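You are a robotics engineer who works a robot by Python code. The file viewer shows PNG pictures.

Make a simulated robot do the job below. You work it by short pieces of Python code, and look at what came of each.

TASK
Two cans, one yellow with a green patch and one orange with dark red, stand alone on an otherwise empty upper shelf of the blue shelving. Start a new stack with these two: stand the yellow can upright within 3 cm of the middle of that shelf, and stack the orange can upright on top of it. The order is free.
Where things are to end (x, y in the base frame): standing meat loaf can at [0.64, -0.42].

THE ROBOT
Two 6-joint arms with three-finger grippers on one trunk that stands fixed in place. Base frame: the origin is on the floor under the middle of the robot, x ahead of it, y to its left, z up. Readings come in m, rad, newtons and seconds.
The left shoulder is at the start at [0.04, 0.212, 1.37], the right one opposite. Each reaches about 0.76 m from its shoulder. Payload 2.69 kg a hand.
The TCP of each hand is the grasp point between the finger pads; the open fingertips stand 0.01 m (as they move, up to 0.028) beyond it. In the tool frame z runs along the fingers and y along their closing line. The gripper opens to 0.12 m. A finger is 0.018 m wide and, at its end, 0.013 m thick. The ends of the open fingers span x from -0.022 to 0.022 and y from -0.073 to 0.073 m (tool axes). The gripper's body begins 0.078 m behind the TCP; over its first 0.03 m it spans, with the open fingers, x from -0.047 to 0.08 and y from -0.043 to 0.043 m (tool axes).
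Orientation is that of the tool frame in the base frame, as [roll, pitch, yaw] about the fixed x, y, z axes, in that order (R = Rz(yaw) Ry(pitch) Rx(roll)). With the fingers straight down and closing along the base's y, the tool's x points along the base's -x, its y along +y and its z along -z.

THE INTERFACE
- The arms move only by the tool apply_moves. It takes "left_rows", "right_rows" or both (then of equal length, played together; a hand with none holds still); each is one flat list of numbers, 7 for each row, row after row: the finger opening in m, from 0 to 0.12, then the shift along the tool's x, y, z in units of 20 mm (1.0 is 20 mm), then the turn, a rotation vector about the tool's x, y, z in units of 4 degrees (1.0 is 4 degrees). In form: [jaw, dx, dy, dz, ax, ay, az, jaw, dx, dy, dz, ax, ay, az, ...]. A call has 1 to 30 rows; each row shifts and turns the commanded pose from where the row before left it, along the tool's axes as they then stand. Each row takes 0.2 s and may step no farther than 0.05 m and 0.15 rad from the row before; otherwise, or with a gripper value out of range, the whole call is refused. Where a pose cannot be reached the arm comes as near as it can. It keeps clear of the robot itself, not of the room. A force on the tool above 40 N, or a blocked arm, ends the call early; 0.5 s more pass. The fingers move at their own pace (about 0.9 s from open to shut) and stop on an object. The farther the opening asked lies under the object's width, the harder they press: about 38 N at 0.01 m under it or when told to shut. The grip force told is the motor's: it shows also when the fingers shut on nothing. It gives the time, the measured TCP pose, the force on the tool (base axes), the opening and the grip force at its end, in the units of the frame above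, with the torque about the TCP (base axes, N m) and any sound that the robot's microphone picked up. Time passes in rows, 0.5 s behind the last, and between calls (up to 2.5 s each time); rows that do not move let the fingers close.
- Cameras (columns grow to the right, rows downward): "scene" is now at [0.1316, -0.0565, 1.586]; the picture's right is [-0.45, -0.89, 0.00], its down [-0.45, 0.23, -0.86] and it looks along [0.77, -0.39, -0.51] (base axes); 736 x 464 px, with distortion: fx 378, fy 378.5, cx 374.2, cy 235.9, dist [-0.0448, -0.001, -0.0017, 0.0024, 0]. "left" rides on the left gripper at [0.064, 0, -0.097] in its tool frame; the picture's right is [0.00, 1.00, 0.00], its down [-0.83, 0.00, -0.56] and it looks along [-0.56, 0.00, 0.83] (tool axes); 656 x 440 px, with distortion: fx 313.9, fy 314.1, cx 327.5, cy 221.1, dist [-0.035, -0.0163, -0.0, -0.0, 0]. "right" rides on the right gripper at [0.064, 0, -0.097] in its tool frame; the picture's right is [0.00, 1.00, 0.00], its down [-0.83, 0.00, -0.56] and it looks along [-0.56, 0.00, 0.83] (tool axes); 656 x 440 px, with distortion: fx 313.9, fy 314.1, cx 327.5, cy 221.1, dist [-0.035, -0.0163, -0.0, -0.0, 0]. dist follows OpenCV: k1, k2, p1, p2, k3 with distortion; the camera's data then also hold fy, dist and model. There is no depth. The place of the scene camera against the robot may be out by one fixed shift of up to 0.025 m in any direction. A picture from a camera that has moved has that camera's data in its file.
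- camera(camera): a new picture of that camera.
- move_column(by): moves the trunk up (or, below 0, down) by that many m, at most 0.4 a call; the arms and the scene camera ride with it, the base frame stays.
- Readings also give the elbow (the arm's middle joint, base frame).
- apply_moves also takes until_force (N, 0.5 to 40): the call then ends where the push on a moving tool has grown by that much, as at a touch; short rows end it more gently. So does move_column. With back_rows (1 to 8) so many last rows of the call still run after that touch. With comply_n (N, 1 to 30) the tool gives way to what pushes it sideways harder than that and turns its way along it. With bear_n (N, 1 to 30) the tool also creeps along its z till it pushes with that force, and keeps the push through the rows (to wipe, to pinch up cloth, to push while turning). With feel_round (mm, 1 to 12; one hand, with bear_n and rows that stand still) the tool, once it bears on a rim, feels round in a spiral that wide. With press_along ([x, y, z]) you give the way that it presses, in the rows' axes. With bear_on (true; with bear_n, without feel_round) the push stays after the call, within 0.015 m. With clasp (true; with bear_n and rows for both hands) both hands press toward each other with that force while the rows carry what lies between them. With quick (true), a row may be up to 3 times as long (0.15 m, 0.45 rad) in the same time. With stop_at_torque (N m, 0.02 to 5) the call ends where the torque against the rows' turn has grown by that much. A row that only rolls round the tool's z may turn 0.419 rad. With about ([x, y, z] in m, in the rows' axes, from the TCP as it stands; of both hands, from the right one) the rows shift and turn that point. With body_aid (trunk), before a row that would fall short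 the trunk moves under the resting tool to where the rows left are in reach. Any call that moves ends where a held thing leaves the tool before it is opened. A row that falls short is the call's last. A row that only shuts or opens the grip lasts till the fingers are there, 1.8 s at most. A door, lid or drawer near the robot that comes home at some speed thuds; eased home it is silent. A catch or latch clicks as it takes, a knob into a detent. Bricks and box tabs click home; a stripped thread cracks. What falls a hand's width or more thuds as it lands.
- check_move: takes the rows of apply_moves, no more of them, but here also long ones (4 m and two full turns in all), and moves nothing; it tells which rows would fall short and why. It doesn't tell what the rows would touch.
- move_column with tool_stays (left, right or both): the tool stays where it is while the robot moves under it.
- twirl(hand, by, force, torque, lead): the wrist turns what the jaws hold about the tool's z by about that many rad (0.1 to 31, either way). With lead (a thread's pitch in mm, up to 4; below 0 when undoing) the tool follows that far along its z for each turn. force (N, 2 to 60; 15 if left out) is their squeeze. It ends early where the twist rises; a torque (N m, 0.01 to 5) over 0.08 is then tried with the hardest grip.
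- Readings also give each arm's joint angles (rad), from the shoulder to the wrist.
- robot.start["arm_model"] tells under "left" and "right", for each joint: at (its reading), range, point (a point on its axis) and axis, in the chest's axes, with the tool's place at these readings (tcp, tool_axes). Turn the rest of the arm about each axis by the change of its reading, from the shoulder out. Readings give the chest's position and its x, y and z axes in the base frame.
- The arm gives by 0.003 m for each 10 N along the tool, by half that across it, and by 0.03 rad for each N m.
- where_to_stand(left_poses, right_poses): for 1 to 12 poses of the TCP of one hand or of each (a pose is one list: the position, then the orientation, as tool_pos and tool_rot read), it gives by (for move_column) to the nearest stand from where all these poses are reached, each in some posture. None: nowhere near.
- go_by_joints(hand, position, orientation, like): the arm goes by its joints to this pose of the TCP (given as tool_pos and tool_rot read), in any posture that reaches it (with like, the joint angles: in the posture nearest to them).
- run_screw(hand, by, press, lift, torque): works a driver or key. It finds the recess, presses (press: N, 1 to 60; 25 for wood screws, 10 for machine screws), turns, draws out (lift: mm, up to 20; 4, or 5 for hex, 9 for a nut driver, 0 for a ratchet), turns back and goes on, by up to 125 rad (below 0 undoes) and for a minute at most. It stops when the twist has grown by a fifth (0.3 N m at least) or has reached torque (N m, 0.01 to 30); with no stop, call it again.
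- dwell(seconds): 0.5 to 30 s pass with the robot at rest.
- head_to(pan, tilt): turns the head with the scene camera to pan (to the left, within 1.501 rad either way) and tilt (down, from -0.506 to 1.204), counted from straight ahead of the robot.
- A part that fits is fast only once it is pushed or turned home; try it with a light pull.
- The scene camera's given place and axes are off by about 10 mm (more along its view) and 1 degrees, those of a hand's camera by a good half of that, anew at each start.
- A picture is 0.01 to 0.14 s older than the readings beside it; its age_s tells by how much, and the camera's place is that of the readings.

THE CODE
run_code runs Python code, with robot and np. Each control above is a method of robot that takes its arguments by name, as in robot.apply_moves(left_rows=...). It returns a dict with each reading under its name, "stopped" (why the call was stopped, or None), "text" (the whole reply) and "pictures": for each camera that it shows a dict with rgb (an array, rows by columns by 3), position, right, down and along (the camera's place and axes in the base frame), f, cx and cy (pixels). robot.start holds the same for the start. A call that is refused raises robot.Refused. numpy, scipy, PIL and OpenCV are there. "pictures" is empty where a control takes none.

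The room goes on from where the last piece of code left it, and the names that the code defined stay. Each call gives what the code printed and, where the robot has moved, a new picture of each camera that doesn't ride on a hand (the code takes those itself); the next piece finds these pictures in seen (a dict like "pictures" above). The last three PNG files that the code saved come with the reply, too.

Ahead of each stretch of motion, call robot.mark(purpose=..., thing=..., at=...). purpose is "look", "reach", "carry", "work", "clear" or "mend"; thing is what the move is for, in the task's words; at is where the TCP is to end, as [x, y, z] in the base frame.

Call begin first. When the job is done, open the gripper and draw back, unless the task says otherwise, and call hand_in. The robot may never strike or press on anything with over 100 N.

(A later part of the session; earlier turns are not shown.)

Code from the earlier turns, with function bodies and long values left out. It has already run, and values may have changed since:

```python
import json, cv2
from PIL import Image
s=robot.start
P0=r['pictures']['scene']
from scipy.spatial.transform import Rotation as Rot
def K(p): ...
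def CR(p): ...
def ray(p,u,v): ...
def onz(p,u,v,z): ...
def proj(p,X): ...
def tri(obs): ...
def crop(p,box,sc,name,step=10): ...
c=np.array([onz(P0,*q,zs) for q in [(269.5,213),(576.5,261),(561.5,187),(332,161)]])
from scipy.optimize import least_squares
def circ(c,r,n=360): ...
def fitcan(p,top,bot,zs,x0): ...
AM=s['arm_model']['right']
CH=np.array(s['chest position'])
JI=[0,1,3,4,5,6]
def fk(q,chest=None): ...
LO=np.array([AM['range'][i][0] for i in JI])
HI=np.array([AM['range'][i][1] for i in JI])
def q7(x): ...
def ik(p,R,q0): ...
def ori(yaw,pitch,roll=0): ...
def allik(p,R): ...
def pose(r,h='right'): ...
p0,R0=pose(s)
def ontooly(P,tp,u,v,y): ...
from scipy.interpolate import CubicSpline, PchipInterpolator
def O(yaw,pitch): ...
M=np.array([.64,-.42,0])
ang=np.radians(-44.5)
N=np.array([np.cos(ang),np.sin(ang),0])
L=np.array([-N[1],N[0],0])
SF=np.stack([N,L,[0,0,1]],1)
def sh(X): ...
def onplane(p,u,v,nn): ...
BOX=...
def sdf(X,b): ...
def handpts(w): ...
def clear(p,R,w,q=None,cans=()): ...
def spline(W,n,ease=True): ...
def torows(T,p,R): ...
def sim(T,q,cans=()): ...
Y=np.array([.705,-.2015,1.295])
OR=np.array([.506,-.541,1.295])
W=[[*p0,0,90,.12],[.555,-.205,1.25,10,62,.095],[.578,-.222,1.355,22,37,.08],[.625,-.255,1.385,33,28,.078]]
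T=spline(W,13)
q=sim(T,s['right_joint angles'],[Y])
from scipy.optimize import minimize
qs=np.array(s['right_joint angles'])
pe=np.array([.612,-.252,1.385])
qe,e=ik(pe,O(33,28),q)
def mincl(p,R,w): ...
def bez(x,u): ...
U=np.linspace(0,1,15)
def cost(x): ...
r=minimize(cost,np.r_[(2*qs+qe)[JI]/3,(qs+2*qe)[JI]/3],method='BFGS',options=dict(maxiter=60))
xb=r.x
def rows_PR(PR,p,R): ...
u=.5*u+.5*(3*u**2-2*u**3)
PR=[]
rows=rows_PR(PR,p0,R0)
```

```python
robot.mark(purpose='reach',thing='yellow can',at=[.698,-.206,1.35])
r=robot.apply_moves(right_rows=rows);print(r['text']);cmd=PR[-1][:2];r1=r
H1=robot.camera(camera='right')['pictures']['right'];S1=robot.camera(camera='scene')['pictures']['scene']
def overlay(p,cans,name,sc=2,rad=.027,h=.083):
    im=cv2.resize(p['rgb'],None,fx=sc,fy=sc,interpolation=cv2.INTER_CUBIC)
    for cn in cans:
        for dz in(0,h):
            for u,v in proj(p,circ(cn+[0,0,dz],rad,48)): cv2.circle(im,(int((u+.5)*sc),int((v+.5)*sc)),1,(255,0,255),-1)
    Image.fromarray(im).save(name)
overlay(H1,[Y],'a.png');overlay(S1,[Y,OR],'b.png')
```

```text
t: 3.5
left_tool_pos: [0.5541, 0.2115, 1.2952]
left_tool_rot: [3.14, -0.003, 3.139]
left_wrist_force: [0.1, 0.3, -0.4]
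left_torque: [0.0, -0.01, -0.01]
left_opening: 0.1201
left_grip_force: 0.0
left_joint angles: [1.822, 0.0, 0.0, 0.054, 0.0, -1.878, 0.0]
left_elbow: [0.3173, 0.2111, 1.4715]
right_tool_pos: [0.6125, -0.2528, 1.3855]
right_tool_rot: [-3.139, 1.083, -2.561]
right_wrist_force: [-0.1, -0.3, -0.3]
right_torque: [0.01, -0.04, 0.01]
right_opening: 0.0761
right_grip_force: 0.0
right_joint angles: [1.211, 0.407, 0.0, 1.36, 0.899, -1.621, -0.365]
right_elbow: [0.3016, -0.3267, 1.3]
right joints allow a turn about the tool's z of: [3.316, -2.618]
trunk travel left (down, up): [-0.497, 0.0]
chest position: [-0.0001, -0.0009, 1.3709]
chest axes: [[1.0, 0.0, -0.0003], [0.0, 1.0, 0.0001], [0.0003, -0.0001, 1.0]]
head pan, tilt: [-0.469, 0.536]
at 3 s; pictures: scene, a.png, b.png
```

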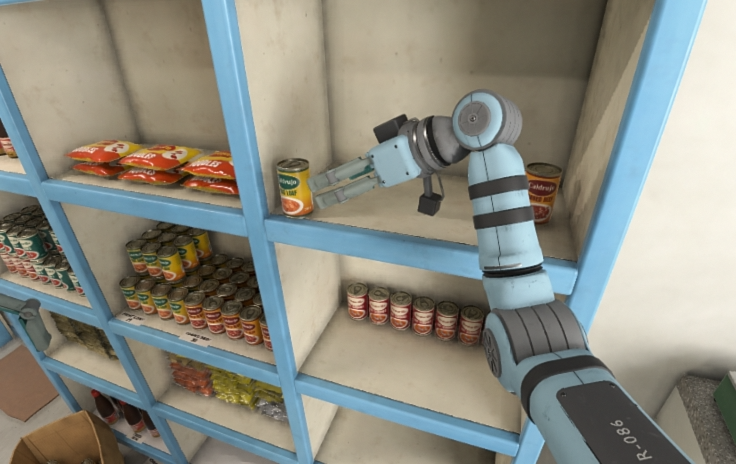

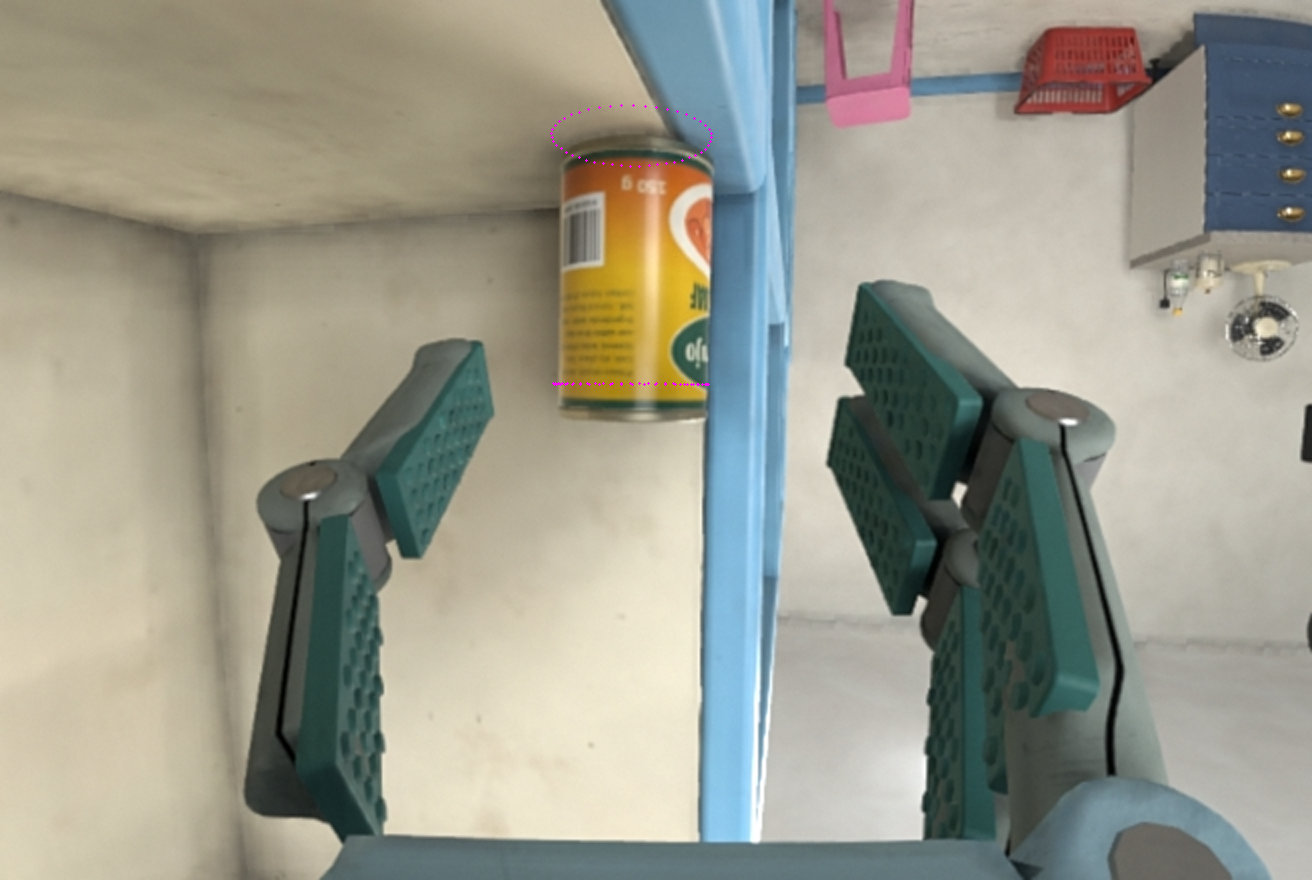

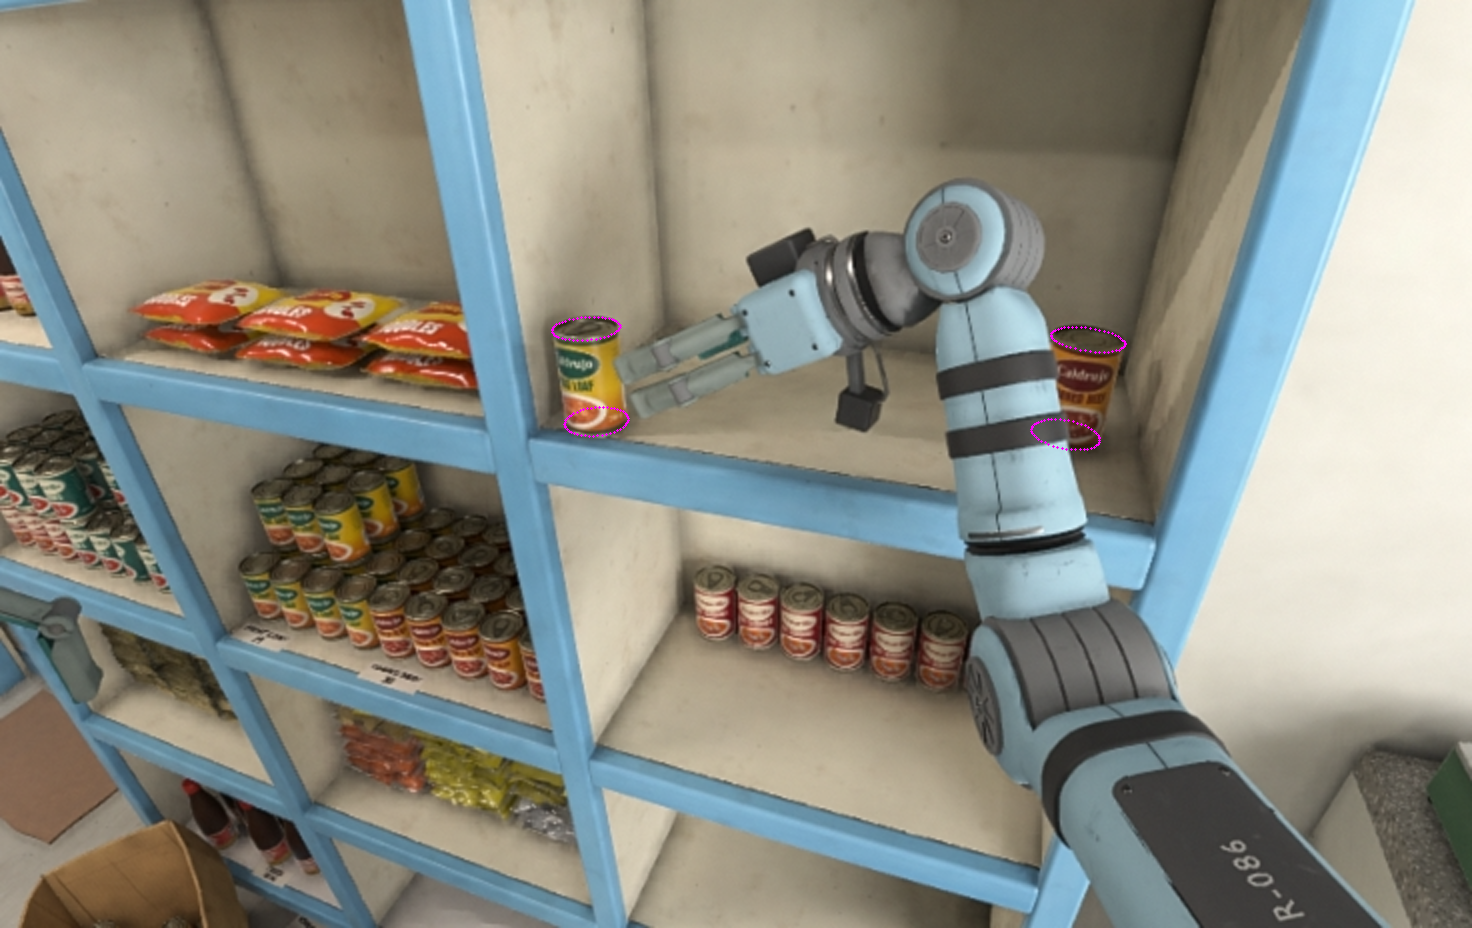

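```python
crop(H1,(225,50,450,250),5,'a.png');crop(S1,(260,140,400,240),8,'b.png');crop(H1,(60,80,160,150),8,'c.png')
print({k:v for k,v in H1.items() if k!='rgb'});print({k:v for k,v in S1.items() if k!='rgb'})
p1,R1=pose(r1);print(R1.T@(H1['position']-p1),R1.T@CR(H1))
```

```text
{'position': array([ 0.5154, -0.3153,  1.3763]), 'right': array([-0.5476,  0.8368, -0.0053]), 'down': array([-0.0874, -0.0509,  0.9949]), 'along': array([0.8322, 0.5453, 0.101 ]), 'f': 313.9, 'cx': 327.5, 'cy': 221.1, 'fy': 314.1, 'dist': array([-0.035 , -0.0163, -0.    , -0.    ,  0.    ]), 'model': 'radial', 'age_s': 0.028}
{'position': array([ 0.1316, -0.0567,  1.586 ]), 'right': array([-0.4528, -0.8916,  0.    ]), 'down': array([-0.4548,  0.2309, -0.8601]), 'along': array([ 0.7669, -0.3895, -0.51  ]), 'f': 378.0, 'cx': 374.2, 'cy': 235.9, 'fy': 378.5, 'dist': array([-0.0448, -0.001 , -0.0017,  0.0024,  0.    ]), 'model': 'radial', 'age_s': 0.039}
[ 0.0622  0.0007 -0.0977] [[ 0.0042 -0.8315 -0.5555]
 [ 1.0001  0.0039  0.0016]
 [ 0.0009 -0.5555  0.8316]]
at 3 s; pictures: a.png, b.png, c.png
```

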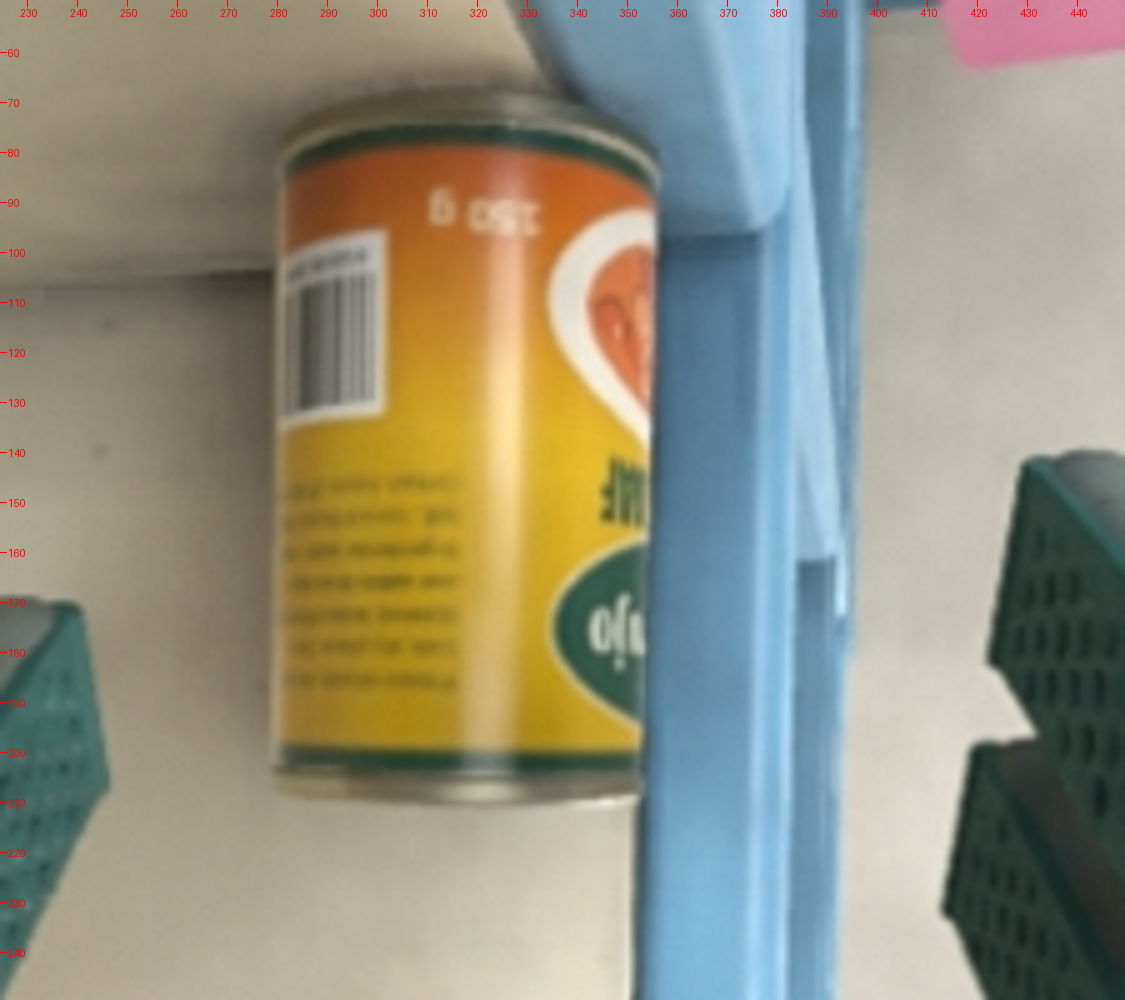

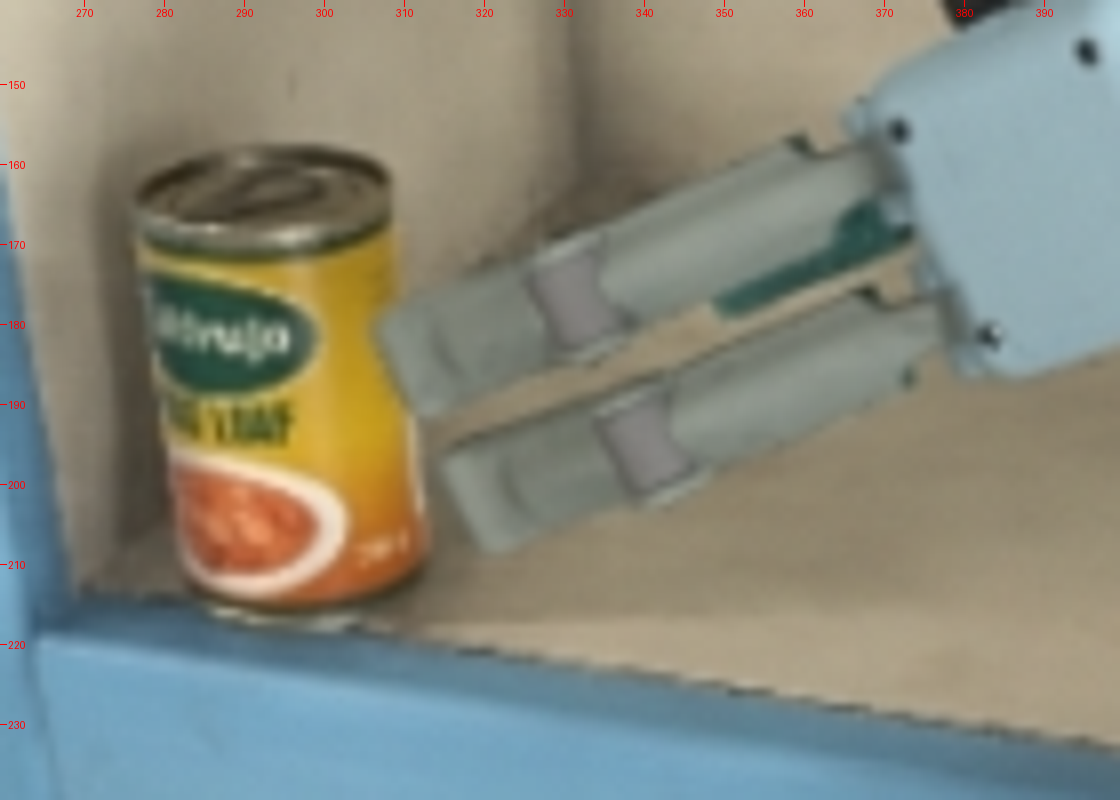

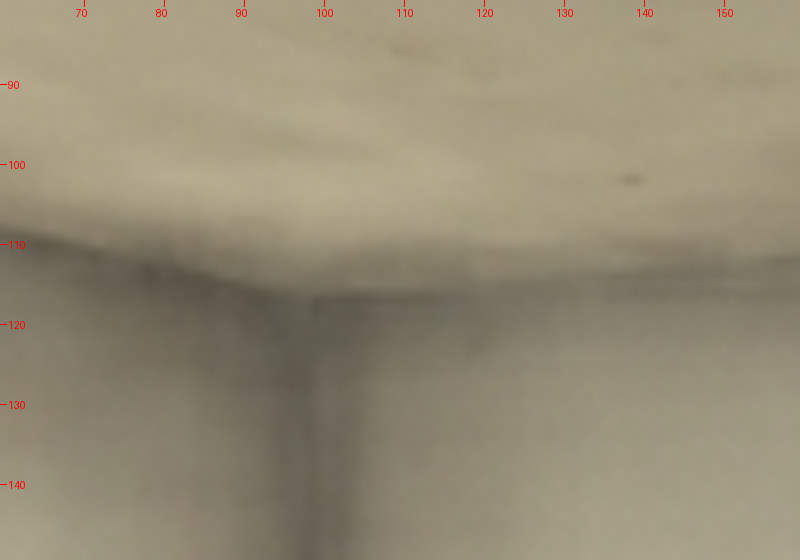

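```python
def adj(p,d):
    C=CR(p);u_,_,vt=np.linalg.svd(C);C=u_@vt;C2=C@Rot.from_rotvec(d[3:]).as_matrix();o=dict(p);o['position']=p['position']+C@d[:3];o['right'],o['down'],o['along']=C2.T;return o
PAR=dict(sc=np.zeros(6),hc=np.zeros(6),m=[.64,-.42],ang=[ang],hw=[.235],nf=[-.15],nw=[-.128],nb=[.135],zs=[1.305],zl=[.91],Y=[.70,-.2],OR=[.5,-.53],r=[.0265],h=[.084],tip=[.024,.01],pw=[.008],wo=[.04],py=[0.])
def pack(P): return np.concatenate([np.array(v,float) for v in P.values()])
def unpack(x):
    o={};i=0
    for k,v in PAR.items(): o[k]=x[i:i+len(v)];i+=len(v)
    return o
def rimres(p,c,r,uv):
    # signed pixel distance to projected circle
    E=proj(p,circ(c,r,720));out=[]
    for q in uv:
        i=np.linalg.norm(E-q,axis=1).argmin();t=E[(i+1)%720]-E[i-1];t/=np.linalg.norm(t);d=np.array(q)-E[i];out.append(t[0]*d[1]-t[1]*d[0])
    return out
def sideres(p,c,r,uv):
    out=[]
    for q in uv:
        d=ray(p,*q)[:2];d/=np.linalg.norm(d);v=c[:2]-p['position'][:2];out.append((abs(d[0]*v[1]-d[1]*v[0])-r)/np.linalg.norm(v)*p['f'])
    return out
def lineres(p,A,B,uv):
    n=np.cross(A-p['position'],B-p['position']);n/=np.linalg.norm(n);return [n@ray(p,*q)*p['f'] for q in uv]
EXTRA=[]
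def res(x,verbose=False):
    P=unpack(x);a=P['ang'][0];n=np.array([np.cos(a),np.sin(a),0]);l=np.array([-n[1],n[0],0])
    W=lambda nn,ll,z:np.r_[P['m'],0]+n*nn+l*ll+[0,0,z]
    hw,nf,nw,nb,zs,zl,r,h=[P[k][0] for k in('hw','nf','nw','nb','zs','zl','r','h')]
    S=adj(P0,P['sc']);Ha=adj(P0right,P['hc']);Hb=adj(H1,P['hc']);o={}
    o['prior']=np.r_[P['sc'][:3]/.013,P['sc'][3:]/.012,P['hc'][:3]/.004,P['hc'][3:]/.007,(P['m']-[.64,-.42])/.004,(nw+nb)/.02,(P['tip']-[.024,.01])/.002,(P['pw']-.008)/.001,P['py']/.001]
    pt=lambda p,X,uv,sg=1:(proj(p,X)[0]-uv)/sg
    o['sc']=np.r_[pt(S,W(nw,hw,zs),(269,213.5)),pt(S,W(nw,-hw,zs),(576.5,261)),pt(S,W(nb,-hw,zs),(561.5,187),2),pt(S,W(nb,hw,zs),(332,162),2),pt(S,W(nf,hw,zs),(264,219.5)),pt(S,W(nf,-hw,zs),(577,270)),pt(S,W(nw,hw,zl),(298,372)),pt(S,W(nf,hw,zl),(294.5,378.5))]
    o['ha']=np.r_[pt(Ha,W(nw,hw,zl),(371.5,228.5),1.5),pt(Ha,W(nf,hw,zl),(382.5,218),1.5),lineres(Ha,W(nw,hw,zl),W(nw,0,zl),[(300,165.5),(115,0)]),pt(Ha,W(nb,hw,zl),(250,322),4)]
    o['hb']=np.r_[pt(Hb,W(nb,hw,zs),(98.5,116.7)),pt(Hb,W(nf,hw,zs),(378,95.5),2),lineres(Hb,W(nb,hw,zs),W(nf,hw,zs),[(275,103.3),(360,96.5)]),lineres(Hb,W(nw,hw,zs),W(nw,0,zs),[(301,0),(327,52)]),lineres(Hb,W(nw,hw,zs),W(nw,hw,2),[(351.5,230),(350,400)])]
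    Yb=np.r_[P['Y'],zs];Yt=Yb+[0,0,h];Ob=np.r_[P['OR'],zs];Ot=Ob+[0,0,h]
    o['ys']=np.r_[rimres(S,Yt,r,[(276.5,165.5),(308.5,163),(293,158),(291,170)]),rimres(S,Yb,r,[(295,218),(286,215),(304,217)]),sideres(S,Yb,r-.0005,[(280,190),(311,190)])]*1.5
    o['yh']=np.r_[rimres(Hb,Yt,r,[(316,211)]),rimres(Hb,Yb,r,[(319,67.5),(295,71),(345,74)]),sideres(Hb,Yb,r-.0005,[(279.7,90),(278.7,195),(355.7,95),(353,200)])]*1.5
    o['os']=np.r_[rimres(S,Ot,r,[(526.3,167),(561.5,171),(541,162.5),(546,176)]),rimres(S,Ob,r,[(535,224.8),(517,217),(524,222.5),(547,222)])]*1.5
    pw=P['pw'][0];f=[]
    for cam,(p,R),w,tip,uv in((Hb,(p1,R1),.076,P['tip'][0],[(240.5,170.5),(246.5,206.5),(429,141.5),(422,181.5),(419,199),(413,232)]),(Ha,(p0,R0),.12,P['tip'][1],[(177,187),(186,222),(502,156),(487,197),(482,217),(472,248)])):
        for (xx,sg),q in zip([(pw,-1),(-pw,-1),(.013+pw,1),(.013-pw,1),(-.013+pw,1),(-.013-pw,1)],uv): f+=list(pt(cam,p+R@[xx,sg*(w/2+P['py'][0]),tip],q,2))
    o['fing']=np.array(f)
    qq=r1['right_joint angles'];pts=fk(qq)[2];wc=p1-R1[:,2]*.2204;ax=np.cross(pts[5]-pts[4],R1[:,2]);ax/=np.linalg.norm(ax);ax*=np.sign(ax@(S['position']-wc))
    o['arm']=np.r_[pt(S,p1+R1@[-.013,.047,P['tip'][0]],(308.5,185),1.5),pt(S,p1+R1@[.013,.047,P['tip'][0]],(317,202.5),1.5),pt(S,wc+ax*P['wo'][0],(473,118),1.5)]
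    for fn in EXTRA: o.update(fn(P,W))
    if verbose:
        for k,v in o.items(): print(k,np.round(v,1))
    return np.concatenate(list(o.values()))
sol=least_squares(res,pack(PAR),x_scale=.01,loss='soft_l1',jac='3-point');B=unpack(sol.x);res(sol.x,True)
sd=unpack(np.sqrt(np.diag(np.linalg.inv(sol.jac.T@sol.jac))))
for k in B: print(k,B[k],sd[k])
```

```text
prior [ 0.3 -1.2  0.4 -0.7 -0.2  0.4  0.1 -0.2  0.4 -0.1 -2.8 -0.2  0.4  0.5
 -0.1 -1.6  0.5  0.4  0. ]
sc [ 2.  -1.6 -0.4 -0.  -0.7  0.7 -0.2  0.   0.4 -2.1  0.9 -0.6  0.2  0.1
 -0.6  0.7]
ha [-0.4 -0.   0.5  0.8 -0.3  0.8  0.6 -1.2]
hb [-0.2  0.2  0.4  1.  -0.2 -1.7 -0.5 -1.3 -0.4 -1.2]
ys [-0.4 -0.3  0.2  0.9  0.1 -1.4  0.3  0.1 -0.2]
yh [-0.3  1.5 -0.8 -1.4 -0.6  2.   1.8 -0.3]
os [-0.3 -0.   0.5  1.9  0.1 -0.5  0.4 -0.9]
fing [-1.8  0.  -1.7 -0.3  0.4 -0.8  0.4 -0.9  0.2  0.   0.3 -0.4  0.7  0.6
  1.6  1.  -1.1  0.3  0.1  0.3 -0.4  0.1 -0.5  0.9]
arm [-0.2  1.3 -0.2  1.  -0.3  1.2]
sc [ 0.0044 -0.015   0.0046 -0.0078 -0.003   0.0051] [0.005  0.0043 0.0055 0.0067 0.0079 0.004 ]
hc [ 0.0005 -0.0008  0.0016 -0.0009 -0.0193 -0.0015] [0.0011 0.0012 0.0018 0.0053 0.0065 0.0034]
m [ 0.6416 -0.4182] [0.0033 0.0033]
ang [-0.7901] [0.0062]
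hw [0.2344] [0.0027]
nf [-0.1461] [0.0044]
nw [-0.1258] [0.0043]
nb [0.1244] [0.0059]
zs [1.3056] [0.0016]
zl [0.902] [0.0057]
Y [ 0.7025 -0.2059] [0.0023 0.0016]
OR [ 0.5044 -0.5363] [0.003 0.004]
r [0.0253] [0.0004]
h [0.0833] [0.0011]
tip [0.0208 0.011 ] [0.002  0.0018]
pw [0.0084] [0.0003]
wo [0.0398] [0.0077]
py [0.] [0.0007]
at 3 s; pictures: none, as the robot has not moved
```

```python
def setmodel(B):
    global M,N,L,SF,BOX,ZS
    M=np.r_[B['m'],0];a=B['ang'][0];N=np.array([np.cos(a),np.sin(a),0]);L=np.array([-N[1],N[0],0]);SF=np.stack([N,L,[0,0,1]],1)
    hw,nf,nb,ZS=[B[k][0] for k in('hw','nf','nb','zs')]
    BOX={'shelf':([nf,-hw,ZS-.045],[nb,hw,ZS]),'lwall':([nf-.004,hw,0],[nb,hw+.045,2]),'rwall':([nf-.004,-hw-.045,0],[nb,-hw,2]),'back':([nb,-.3,0],[.2,.3,2]),'top':([nf,-hw,1.625],[nb,hw,1.7])}
setmodel(B);Y=np.r_[B['Y'],ZS];OR=np.r_[B['OR'],ZS]
Rg=O(37,28);pg=Y+[0,0,.050]-Rg[:,2]*.005;hd=np.array([np.cos(np.radians(37)),np.sin(np.radians(37)),0])
W=[[*cmd[0],33,28,.076],[*(pg-hd*.05+[0,0,.011]),36,28,.076],[*pg,37,28,.076]]
T=spline(W,7);q=sim(T,r1['right_joint angles'],[Y]);rows=torows(T,*cmd);ck=robot.check_move(right_rows=rows)['text'];print(ck)
def short(r): print({k:v for k,v in r.items() if k.startswith('right') or k in('stopped','t','chest position') or 'sound' in k})
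if 'every row' in ck:
    robot.mark(purpose='reach',thing='yellow can',at=[float(x) for x in pg])
    r2=robot.apply_moves(right_rows=rows);short(r2);cmd=(pg,Rg)
    H2=robot.camera(camera='right')['pictures']['right'];S2=robot.camera(camera='scene')['pictures']['scene']
    overlay(adj(H2,B['hc']),[Y],'a.png');crop(S2,(240,120,420,250),6,'b.png')
```

```text
[ 0.622 -0.251  1.381 33.767 28.     0.076] [ 1.22  0.39  1.29  0.89 -1.59 -0.41] 0.0 {'shelf': 0.042, 'can0': 0.045}
[ 0.636 -0.247  1.377 34.758 28.     0.076] [ 1.25  0.37  1.19  0.88 -1.55 -0.48] 0.0 {'shelf': 0.037, 'can0': 0.035}
[ 0.651 -0.242  1.371 35.668 28.     0.076] [ 1.29  0.34  1.07  0.86 -1.51 -0.55] 0.0 {'shelf': 0.032, 'can0': 0.022}
[ 0.667 -0.235  1.367 36.26  28.     0.076] [ 1.34  0.31  0.95  0.84 -1.45 -0.62] 0.0 {'shelf': 0.027, 'lwall': 0.049, 'can0': 0.011}
[ 0.68  -0.226  1.363 36.702 28.     0.076] [ 1.38  0.27  0.82  0.82 -1.39 -0.68] 0.0 {'shelf': 0.023, 'lwall': 0.033, 'can0': 0.008}
[ 0.692 -0.216  1.36  36.943 28.     0.076] [ 1.43  0.25  0.7   0.8  -1.34 -0.72] 0.0 {'shelf': 0.02, 'lwall': 0.018, 'can0': 0.01}
[ 0.699 -0.209  1.358 37.    28.     0.076] [ 1.47  0.23  0.61  0.79 -1.29 -0.76] 0.0 {'shelf': 0.018, 'lwall': 0.009, 'can0': 0.011}
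every row is in reach
{'stopped': None, 't': 5.2, 'right_tool_pos': [0.6995, -0.2083, 1.3577], 'right_tool_rot': [3.137, 1.077, -2.504], 'right_wrist_force': [0.1, 0.5, 0.8], 'right_torque': [0.04, 0.0, -0.01], 'right_opening': 0.0761, 'right_grip_force': 0.0, 'right_joint angles': [1.463, 0.227, 0.0, 0.632, 0.789, -1.306, -0.742], 'right_elbow': [0.3263, -0.2779, 1.3669], "right joints allow a turn about the tool's z of": [3.665, -2.269], 'chest position': [0.0001, -0.0004, 1.371]}
at 5 s; pictures: scene, a.png, b.png
```

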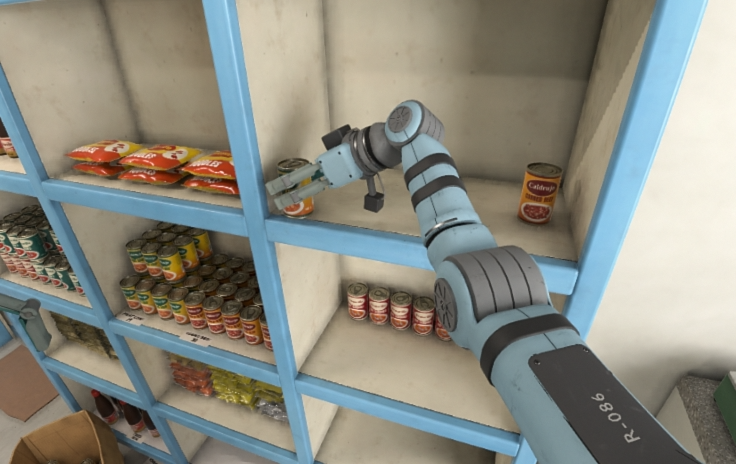

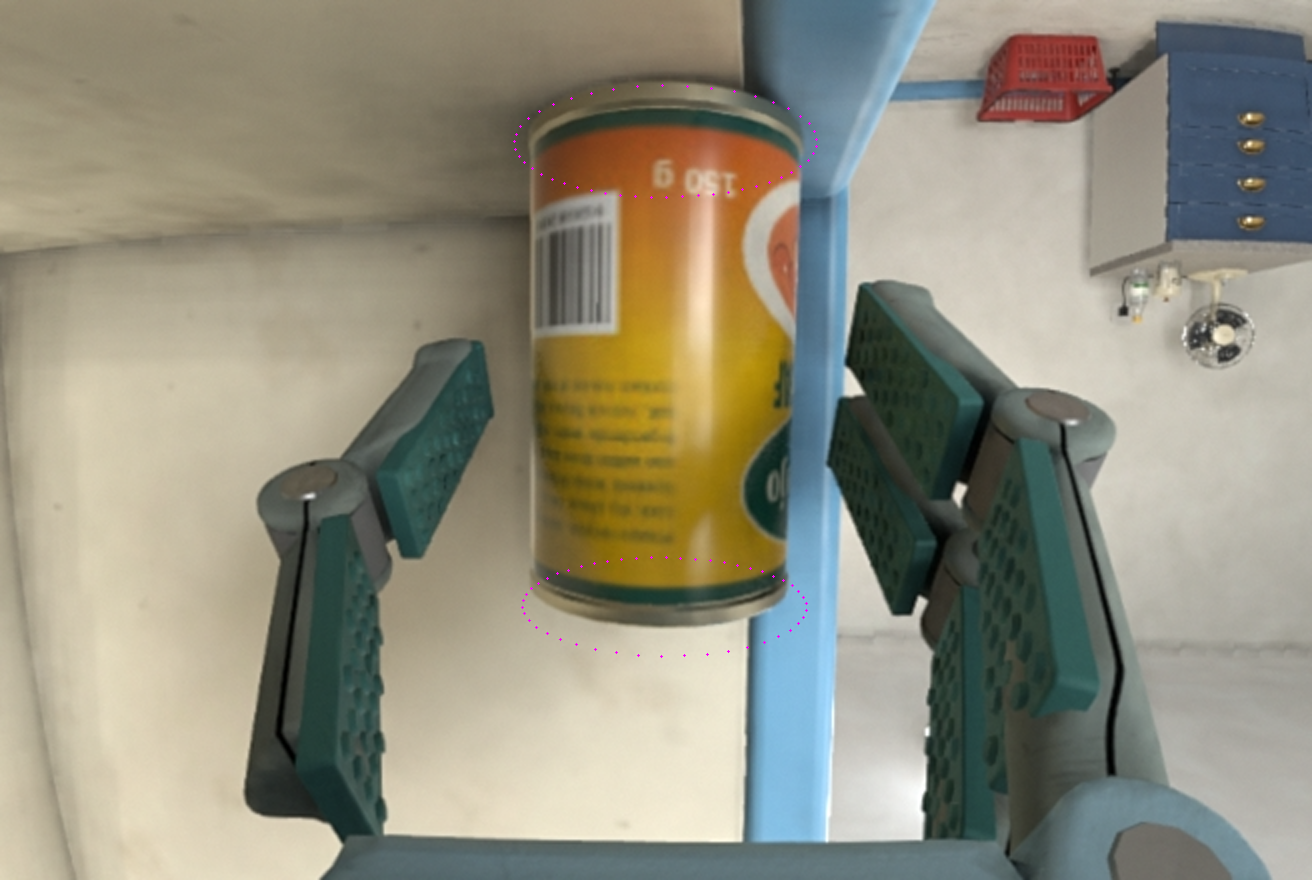

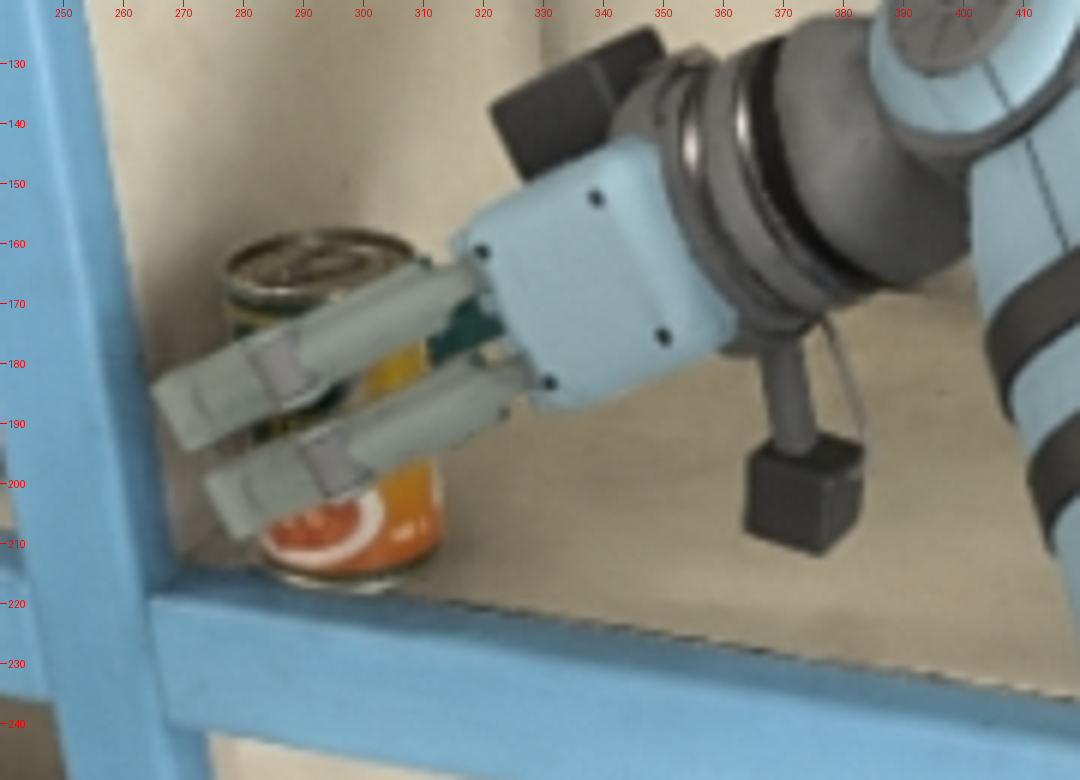

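```python
def ex2(P,W):
    H=adj(H2,P['hc']);zs,r,h,hw,nf,nb,nw=[P[k][0] for k in('zs','r','h','hw','nf','nb','nw')];Yb=np.r_[P['Y'],zs]
    return {'y2':np.r_[rimres(H,Yb+[0,0,h],r,[(331,312.5)]),rimres(H,Yb,r,[(333,40.5)]),sideres(H,Yb,r-.0005,[(265,100),(266.5,270),(399.5,100),(393.5,270)])],
            'h2':np.r_[lineres(H,W(nb,hw,zs),W(nf,hw,zs),[(260,108),(405,99),(5,127)]),lineres(H,W(nw,hw,zs),W(nw,0,zs),[(371.5,5)])]}
EXTRA=[ex2]
sol=least_squares(res,sol.x,x_scale=.01,loss='soft_l1',jac='3-point');B=unpack(sol.x);res(sol.x,True)
for k in B: print(k,B[k])
setmodel(B);Y=np.r_[B['Y'],ZS];OR=np.r_[B['OR'],ZS]
p2,R2=pose(r2);d=Y-p2;print('ahead',d@hd,'side',d@R2[:,1],'height',-d[2])
if abs(d@hd-.003)<.005 and abs(d@R2[:,1])<.004:
    r3=robot.apply_moves(right_rows=[.038,0,0,0,0,0,0]);short(r3)
    H3=robot.camera(camera='right')['pictures']['right'];overlay(adj(H3,B['hc']),[Y],'a.png',rad=B['r'][0],h=B['h'][0])
```

```text
prior [ 0.4 -0.9 -0.4 -0.5 -0.4  0.2  0.1  0.2  0.   1.8 -2.8 -0.3  0.5  0.2
  0.4 -0.9  0.7  0.5  0.7]
sc [ 2.8 -1.5 -0.4 -0.1 -0.8  0.8  0.1  0.   1.  -1.9  1.  -0.3  0.4 -0.
 -0.6  0.8]
ha [-0.2  0.1  0.8  0.7 -0.4  0.7  0.9 -0.9]
hb [-0.1  0.8  0.2  0.8 -0.1 -1.4  0.4 -0.3 -1.6 -2.1]
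ys [-0.5  0.  -0.   1.2 -0.1 -1.8  0.2 -0.3  0.1]
yh [-2.9  0.5 -1.5 -2.1  0.3  2.5  2.  -0.2]
os [-0.2 -0.   0.3  2.1  0.1 -0.6  0.4 -0.9]
fing [-1.4 -0.1 -1.3 -0.5  0.3 -0.7  0.4 -0.9  0.3 -0.3  0.5 -0.7  1.3  0.6
  2.   1.1 -1.5  0.6 -0.   0.5 -0.4  0.1 -0.4  1. ]
arm [ 0.6  0.6  0.4  0.1 -0.3  1.8]
y2 [ 0.4  0.1 -0.7 -0.1  2.1 -0.7]
h2 [ 0.7 -1.6  0.1 -2.5]
sc [ 0.0048 -0.0114 -0.0055 -0.0062 -0.0047  0.0024]
hc [ 0.0004  0.0007  0.0001  0.0125 -0.0196 -0.0019]
m [ 0.6421 -0.419 ]
ang [-0.7865]
hw [0.2395]
nf [-0.1457]
nw [-0.1242]
nb [0.1331]
zs [1.3012]
zl [0.8892]
Y [ 0.7071 -0.2034]
OR [ 0.506  -0.5437]
r [0.026]
h [0.0857]
tip [0.0222 0.0114]
pw [0.0085]
wo [0.0349]
py [0.0007]
ahead 0.00894934450819691 side -0.0007565322493465959 height 0.05645927026889663
at 5 s; pictures: none, as the robot has not moved
```

```python
pg=pg+hd*.003
robot.mark(purpose='reach',thing='yellow can',at=[float(x) for x in pg])
r3=robot.apply_moves(right_rows=rows_PR([(pg,Rg,.066),(pg,Rg,.038)],*cmd)[:7]+[.038,0,0,0,0,0,0]);short(r3);cmd=(pg,Rg)
H3=robot.camera(camera='right')['pictures']['right'];overlay(adj(H3,B['hc']),[Y],'a.png',rad=B['r'][0],h=B['h'][0])
```

```text
{'stopped': None, 't': 5.9, 'right_tool_pos': [0.7019, -0.2067, 1.3594], 'right_tool_rot': [3.137, 1.078, -2.504], 'right_wrist_force': [-0.4, 0.5, 1.0], 'right_torque': [0.07, 0.03, 0.01], 'right_opening': 0.0526, 'right_grip_force': 37.9, 'right_joint angles': [1.482, 0.222, 0.0, 0.59, 0.785, -1.286, -0.756], 'right_elbow': [0.3263, -0.2743, 1.3711], "right joints allow a turn about the tool's z of": [3.665, -2.269], 'chest position': [-0.0002, -0.0006, 1.371]}
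at 6 s; pictures: scene, a.png
```

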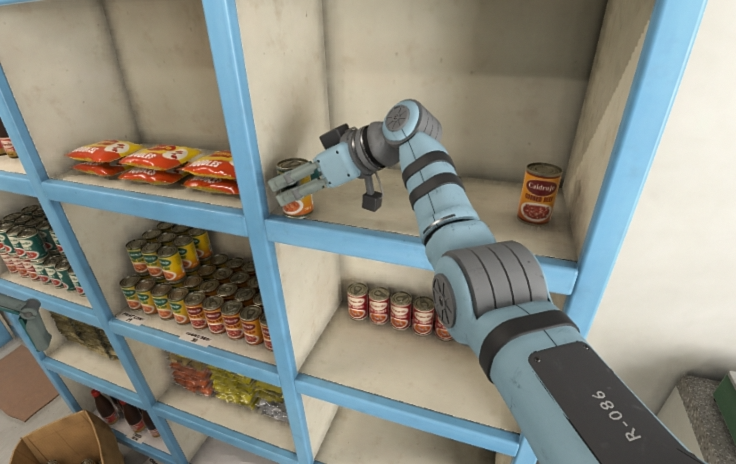

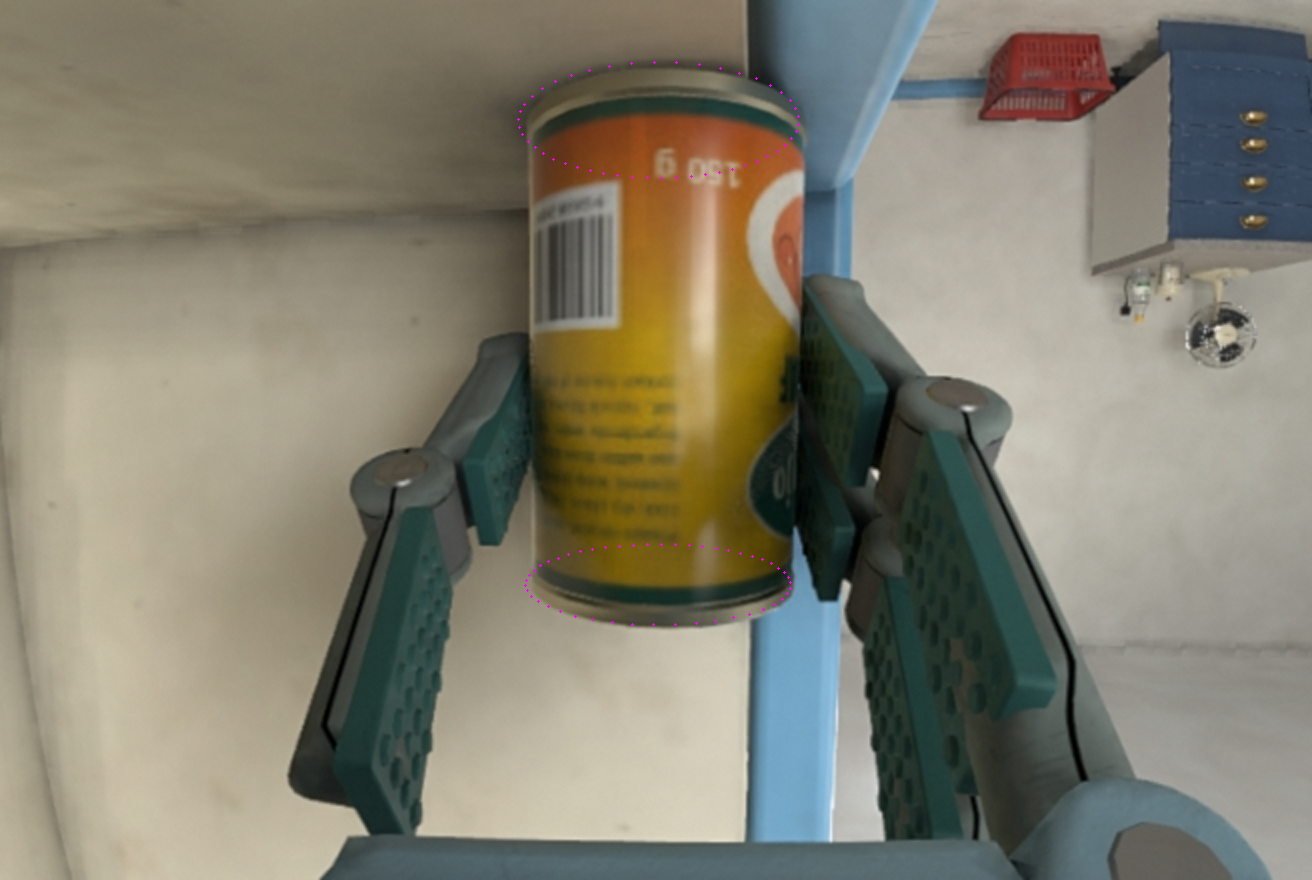

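```python
def hv(y): return np.array([np.cos(np.radians(y)),np.sin(np.radians(y)),0])
zg=pg[2];pm=np.array([.641,-.420,zg])-hv(-40)*.007
W=[[*pg,37,28,.038],[*(pg-hd*.018+[0,-.003,.015]),34,28,.038],[.652,-.32,zg+.028,-2,28,.038],[*(pm+[.001,.012,.02]),-36,28,.038],[*(pm+[0,0,.007]),-40,28,.038]]
T=spline(W,16);q=sim(T,r3['right_joint angles'],[OR]);rows=torows(T,*cmd);ck=robot.check_move(right_rows=rows)['text'];print(ck)
if 'every row' in ck:
    robot.mark(purpose='carry',thing='yellow can',at=[float(x) for x in pm])
    r4=robot.apply_moves(right_rows=rows);short(r4);cmd=(T[-1,:3],O(-40,28))
    H4=robot.camera(camera='right')['pictures']['right'];overlay(adj(H4,B['hc']),[np.array([.641,-.42,ZS+.007])],'a.png',rad=B['r'][0],h=B['h'][0])
```

```text
[ 0.691 -0.216  1.37  35.085 28.     0.038] [ 1.43  0.24  0.75  0.77 -1.35 -0.66] 0.0 {'shelf': 0.034, 'lwall': 0.022}
[ 0.683 -0.227  1.375 32.222 28.     0.038] [ 1.38  0.26  0.89  0.74 -1.39 -0.57] 0.0 {'shelf': 0.039, 'lwall': 0.034}
[ 0.677 -0.24   1.378 28.388 28.     0.038] [ 1.34  0.27  1.01  0.7  -1.42 -0.48] 0.0 {'shelf': 0.042, 'lwall': 0.046}
[ 0.671 -0.254  1.381 23.639 28.     0.038] [ 1.3   0.29  1.11  0.64 -1.44 -0.39] 0.0 {'shelf': 0.045}
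[ 0.665 -0.269  1.383 18.094 28.     0.038] [ 1.27  0.29  1.21  0.57 -1.47 -0.29] 0.0 {'shelf': 0.048}
[ 0.661 -0.285  1.385 11.966 28.     0.038] [ 1.24  0.3   1.29  0.48 -1.49 -0.2 ] 0.0 {'shelf': 0.049}
[ 0.657 -0.301  1.386  5.55  28.     0.038] [ 1.23  0.29  1.34  0.37 -1.5  -0.12] 0.0 {}
[ 0.653 -0.317  1.386 -0.808 28.     0.038] [ 1.21  0.28  1.38  0.27 -1.52 -0.04] 0.0 {}
[ 0.649 -0.332  1.386 -6.919 28.     0.038] [ 1.21  0.27  1.4   0.16 -1.53  0.02] 0.0 {}
[  0.646  -0.347   1.385 -12.908  28.      0.038] [ 1.2   0.26  1.41  0.05 -1.54  0.07] 0.0 {}
[  0.643  -0.36    1.384 -18.667  28.      0.038] [ 1.21  0.24  1.4  -0.05 -1.55  0.12] 0.0 {'shelf': 0.049}
[  0.641  -0.373   1.383 -24.082  28.      0.038] [ 1.21  0.22  1.38 -0.15 -1.54  0.17] 0.0 {'shelf': 0.048}
[  0.639  -0.385   1.381 -29.037  28.      0.038] [ 1.22  0.21  1.35 -0.24 -1.53  0.22] 0.0 {'shelf': 0.046}
[  0.637  -0.396   1.379 -33.418  28.      0.038] [ 1.23  0.2   1.32 -0.31 -1.52  0.27] 0.0 {'shelf': 0.044}
[  0.636  -0.407   1.376 -37.111  28.      0.038] [ 1.23  0.2   1.28 -0.37 -1.51  0.31] 0.0 {'shelf': 0.041}
[  0.636  -0.416   1.365 -40.     28.      0.038] [ 1.22  0.2   1.26 -0.41 -1.49  0.36] 0.0 {'shelf': 0.03}
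every row is in reach
{'stopped': None, 't': 10.1, 'right_tool_pos': [0.6346, -0.4161, 1.3645], 'right_tool_rot': [-3.138, 1.079, 2.445], 'right_wrist_force': [0.6, 0.0, -1.1], 'right_torque': [-0.02, 0.0, -0.02], 'right_opening': 0.0526, 'right_grip_force': 38.3, 'right_joint angles': [1.216, 0.199, 0.0, 1.269, -0.412, -1.504, 0.351], 'right_elbow': [0.3207, -0.2701, 1.2951], "right joints allow a turn about the tool's z of": [2.618, -3.316], 'chest position': [0.0003, -0.001, 1.371]}
at 10 s; pictures: scene, a.png
```

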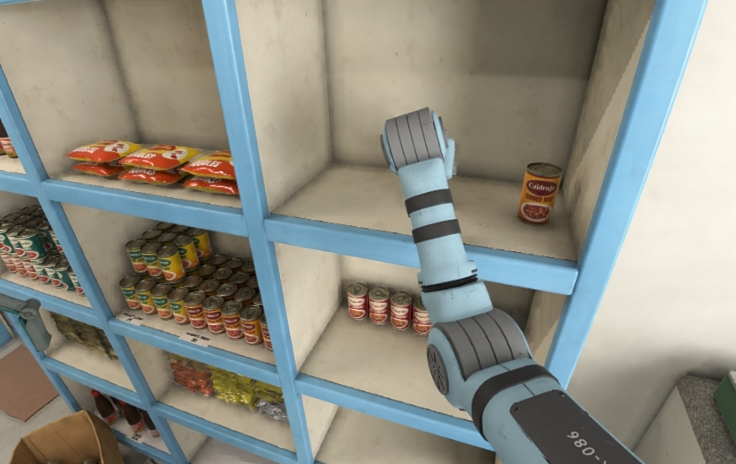

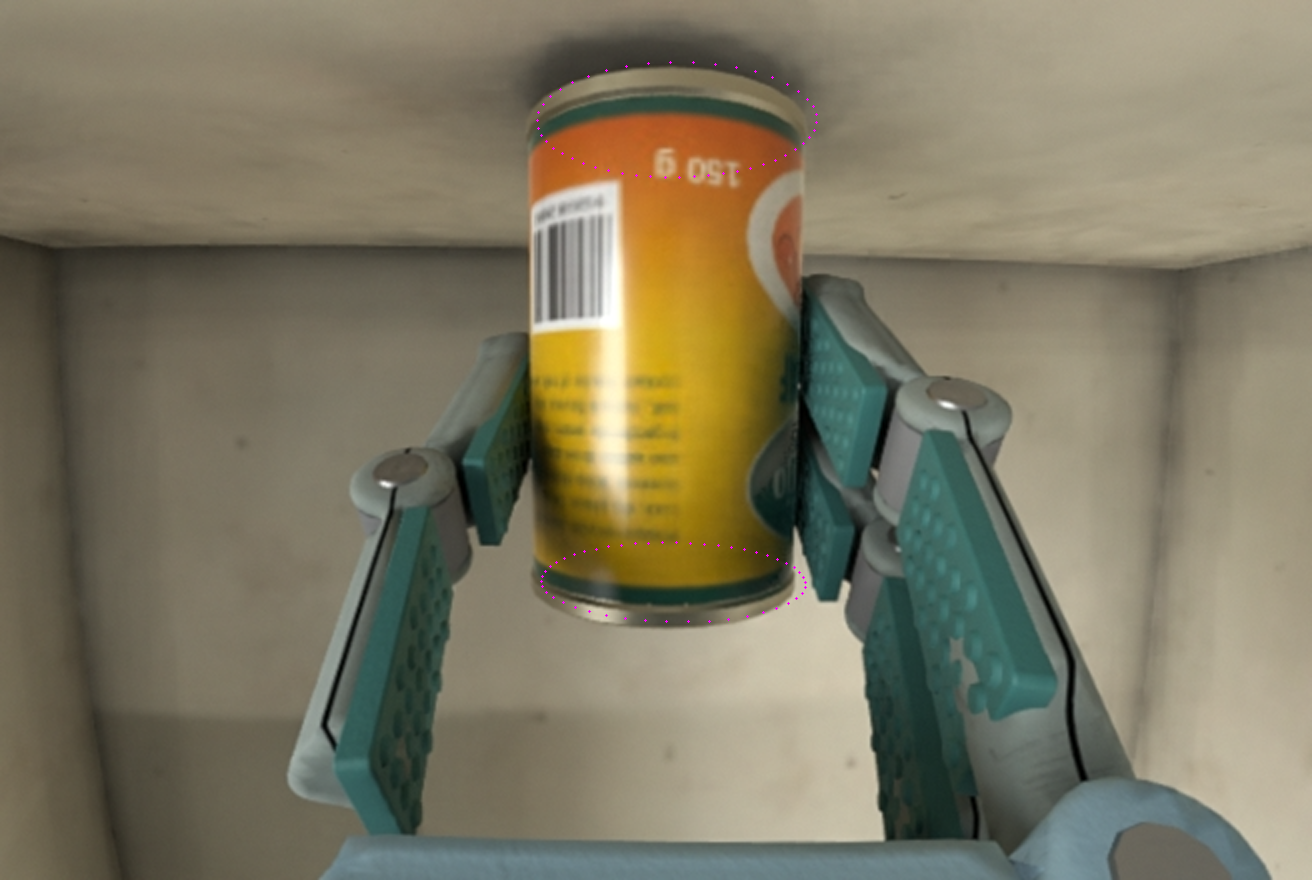

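```python
robot.mark(purpose='carry',thing='yellow can',at=[float(x) for x in pm])
dn=lambda R,w,d:[float(x) for x in [w,*(R.T@np.array([0,0,-d])/.02),0,0,0]]
r5=robot.apply_moves(right_rows=dn(cmd[1],.038,.002)*2+dn(cmd[1],.038,.0012)*5,until_force=3);short(r5)
H5=robot.camera(camera='right')['pictures']['right'];overlay(adj(H5,B['hc']),[],'a.png')
```

```text
{'stopped': "stopped in row 7 (right hand): the force on the tool changed by as much as was asked; the commanded pose now lies on the row's line, as far along as the tool got", 't': 12.2, 'right_tool_pos': [0.6346, -0.4156, 1.3585], 'right_tool_rot': [-3.138, 1.079, 2.445], 'right_wrist_force': [0.0, 0.7, -1.9], 'right_torque': [-0.03, 0.0, -0.01], 'right_opening': 0.0526, 'right_grip_force': 37.3, 'right_joint angles': [1.197, 0.199, 0.0, 1.281, -0.41, -1.501, 0.356], 'right_elbow': [0.3175, -0.2695, 1.2929], "right joints allow a turn about the tool's z of": [2.618, -3.316], 'chest position': [0.0004, -0.0011, 1.3709]}
at 12 s; pictures: scene, a.png
```

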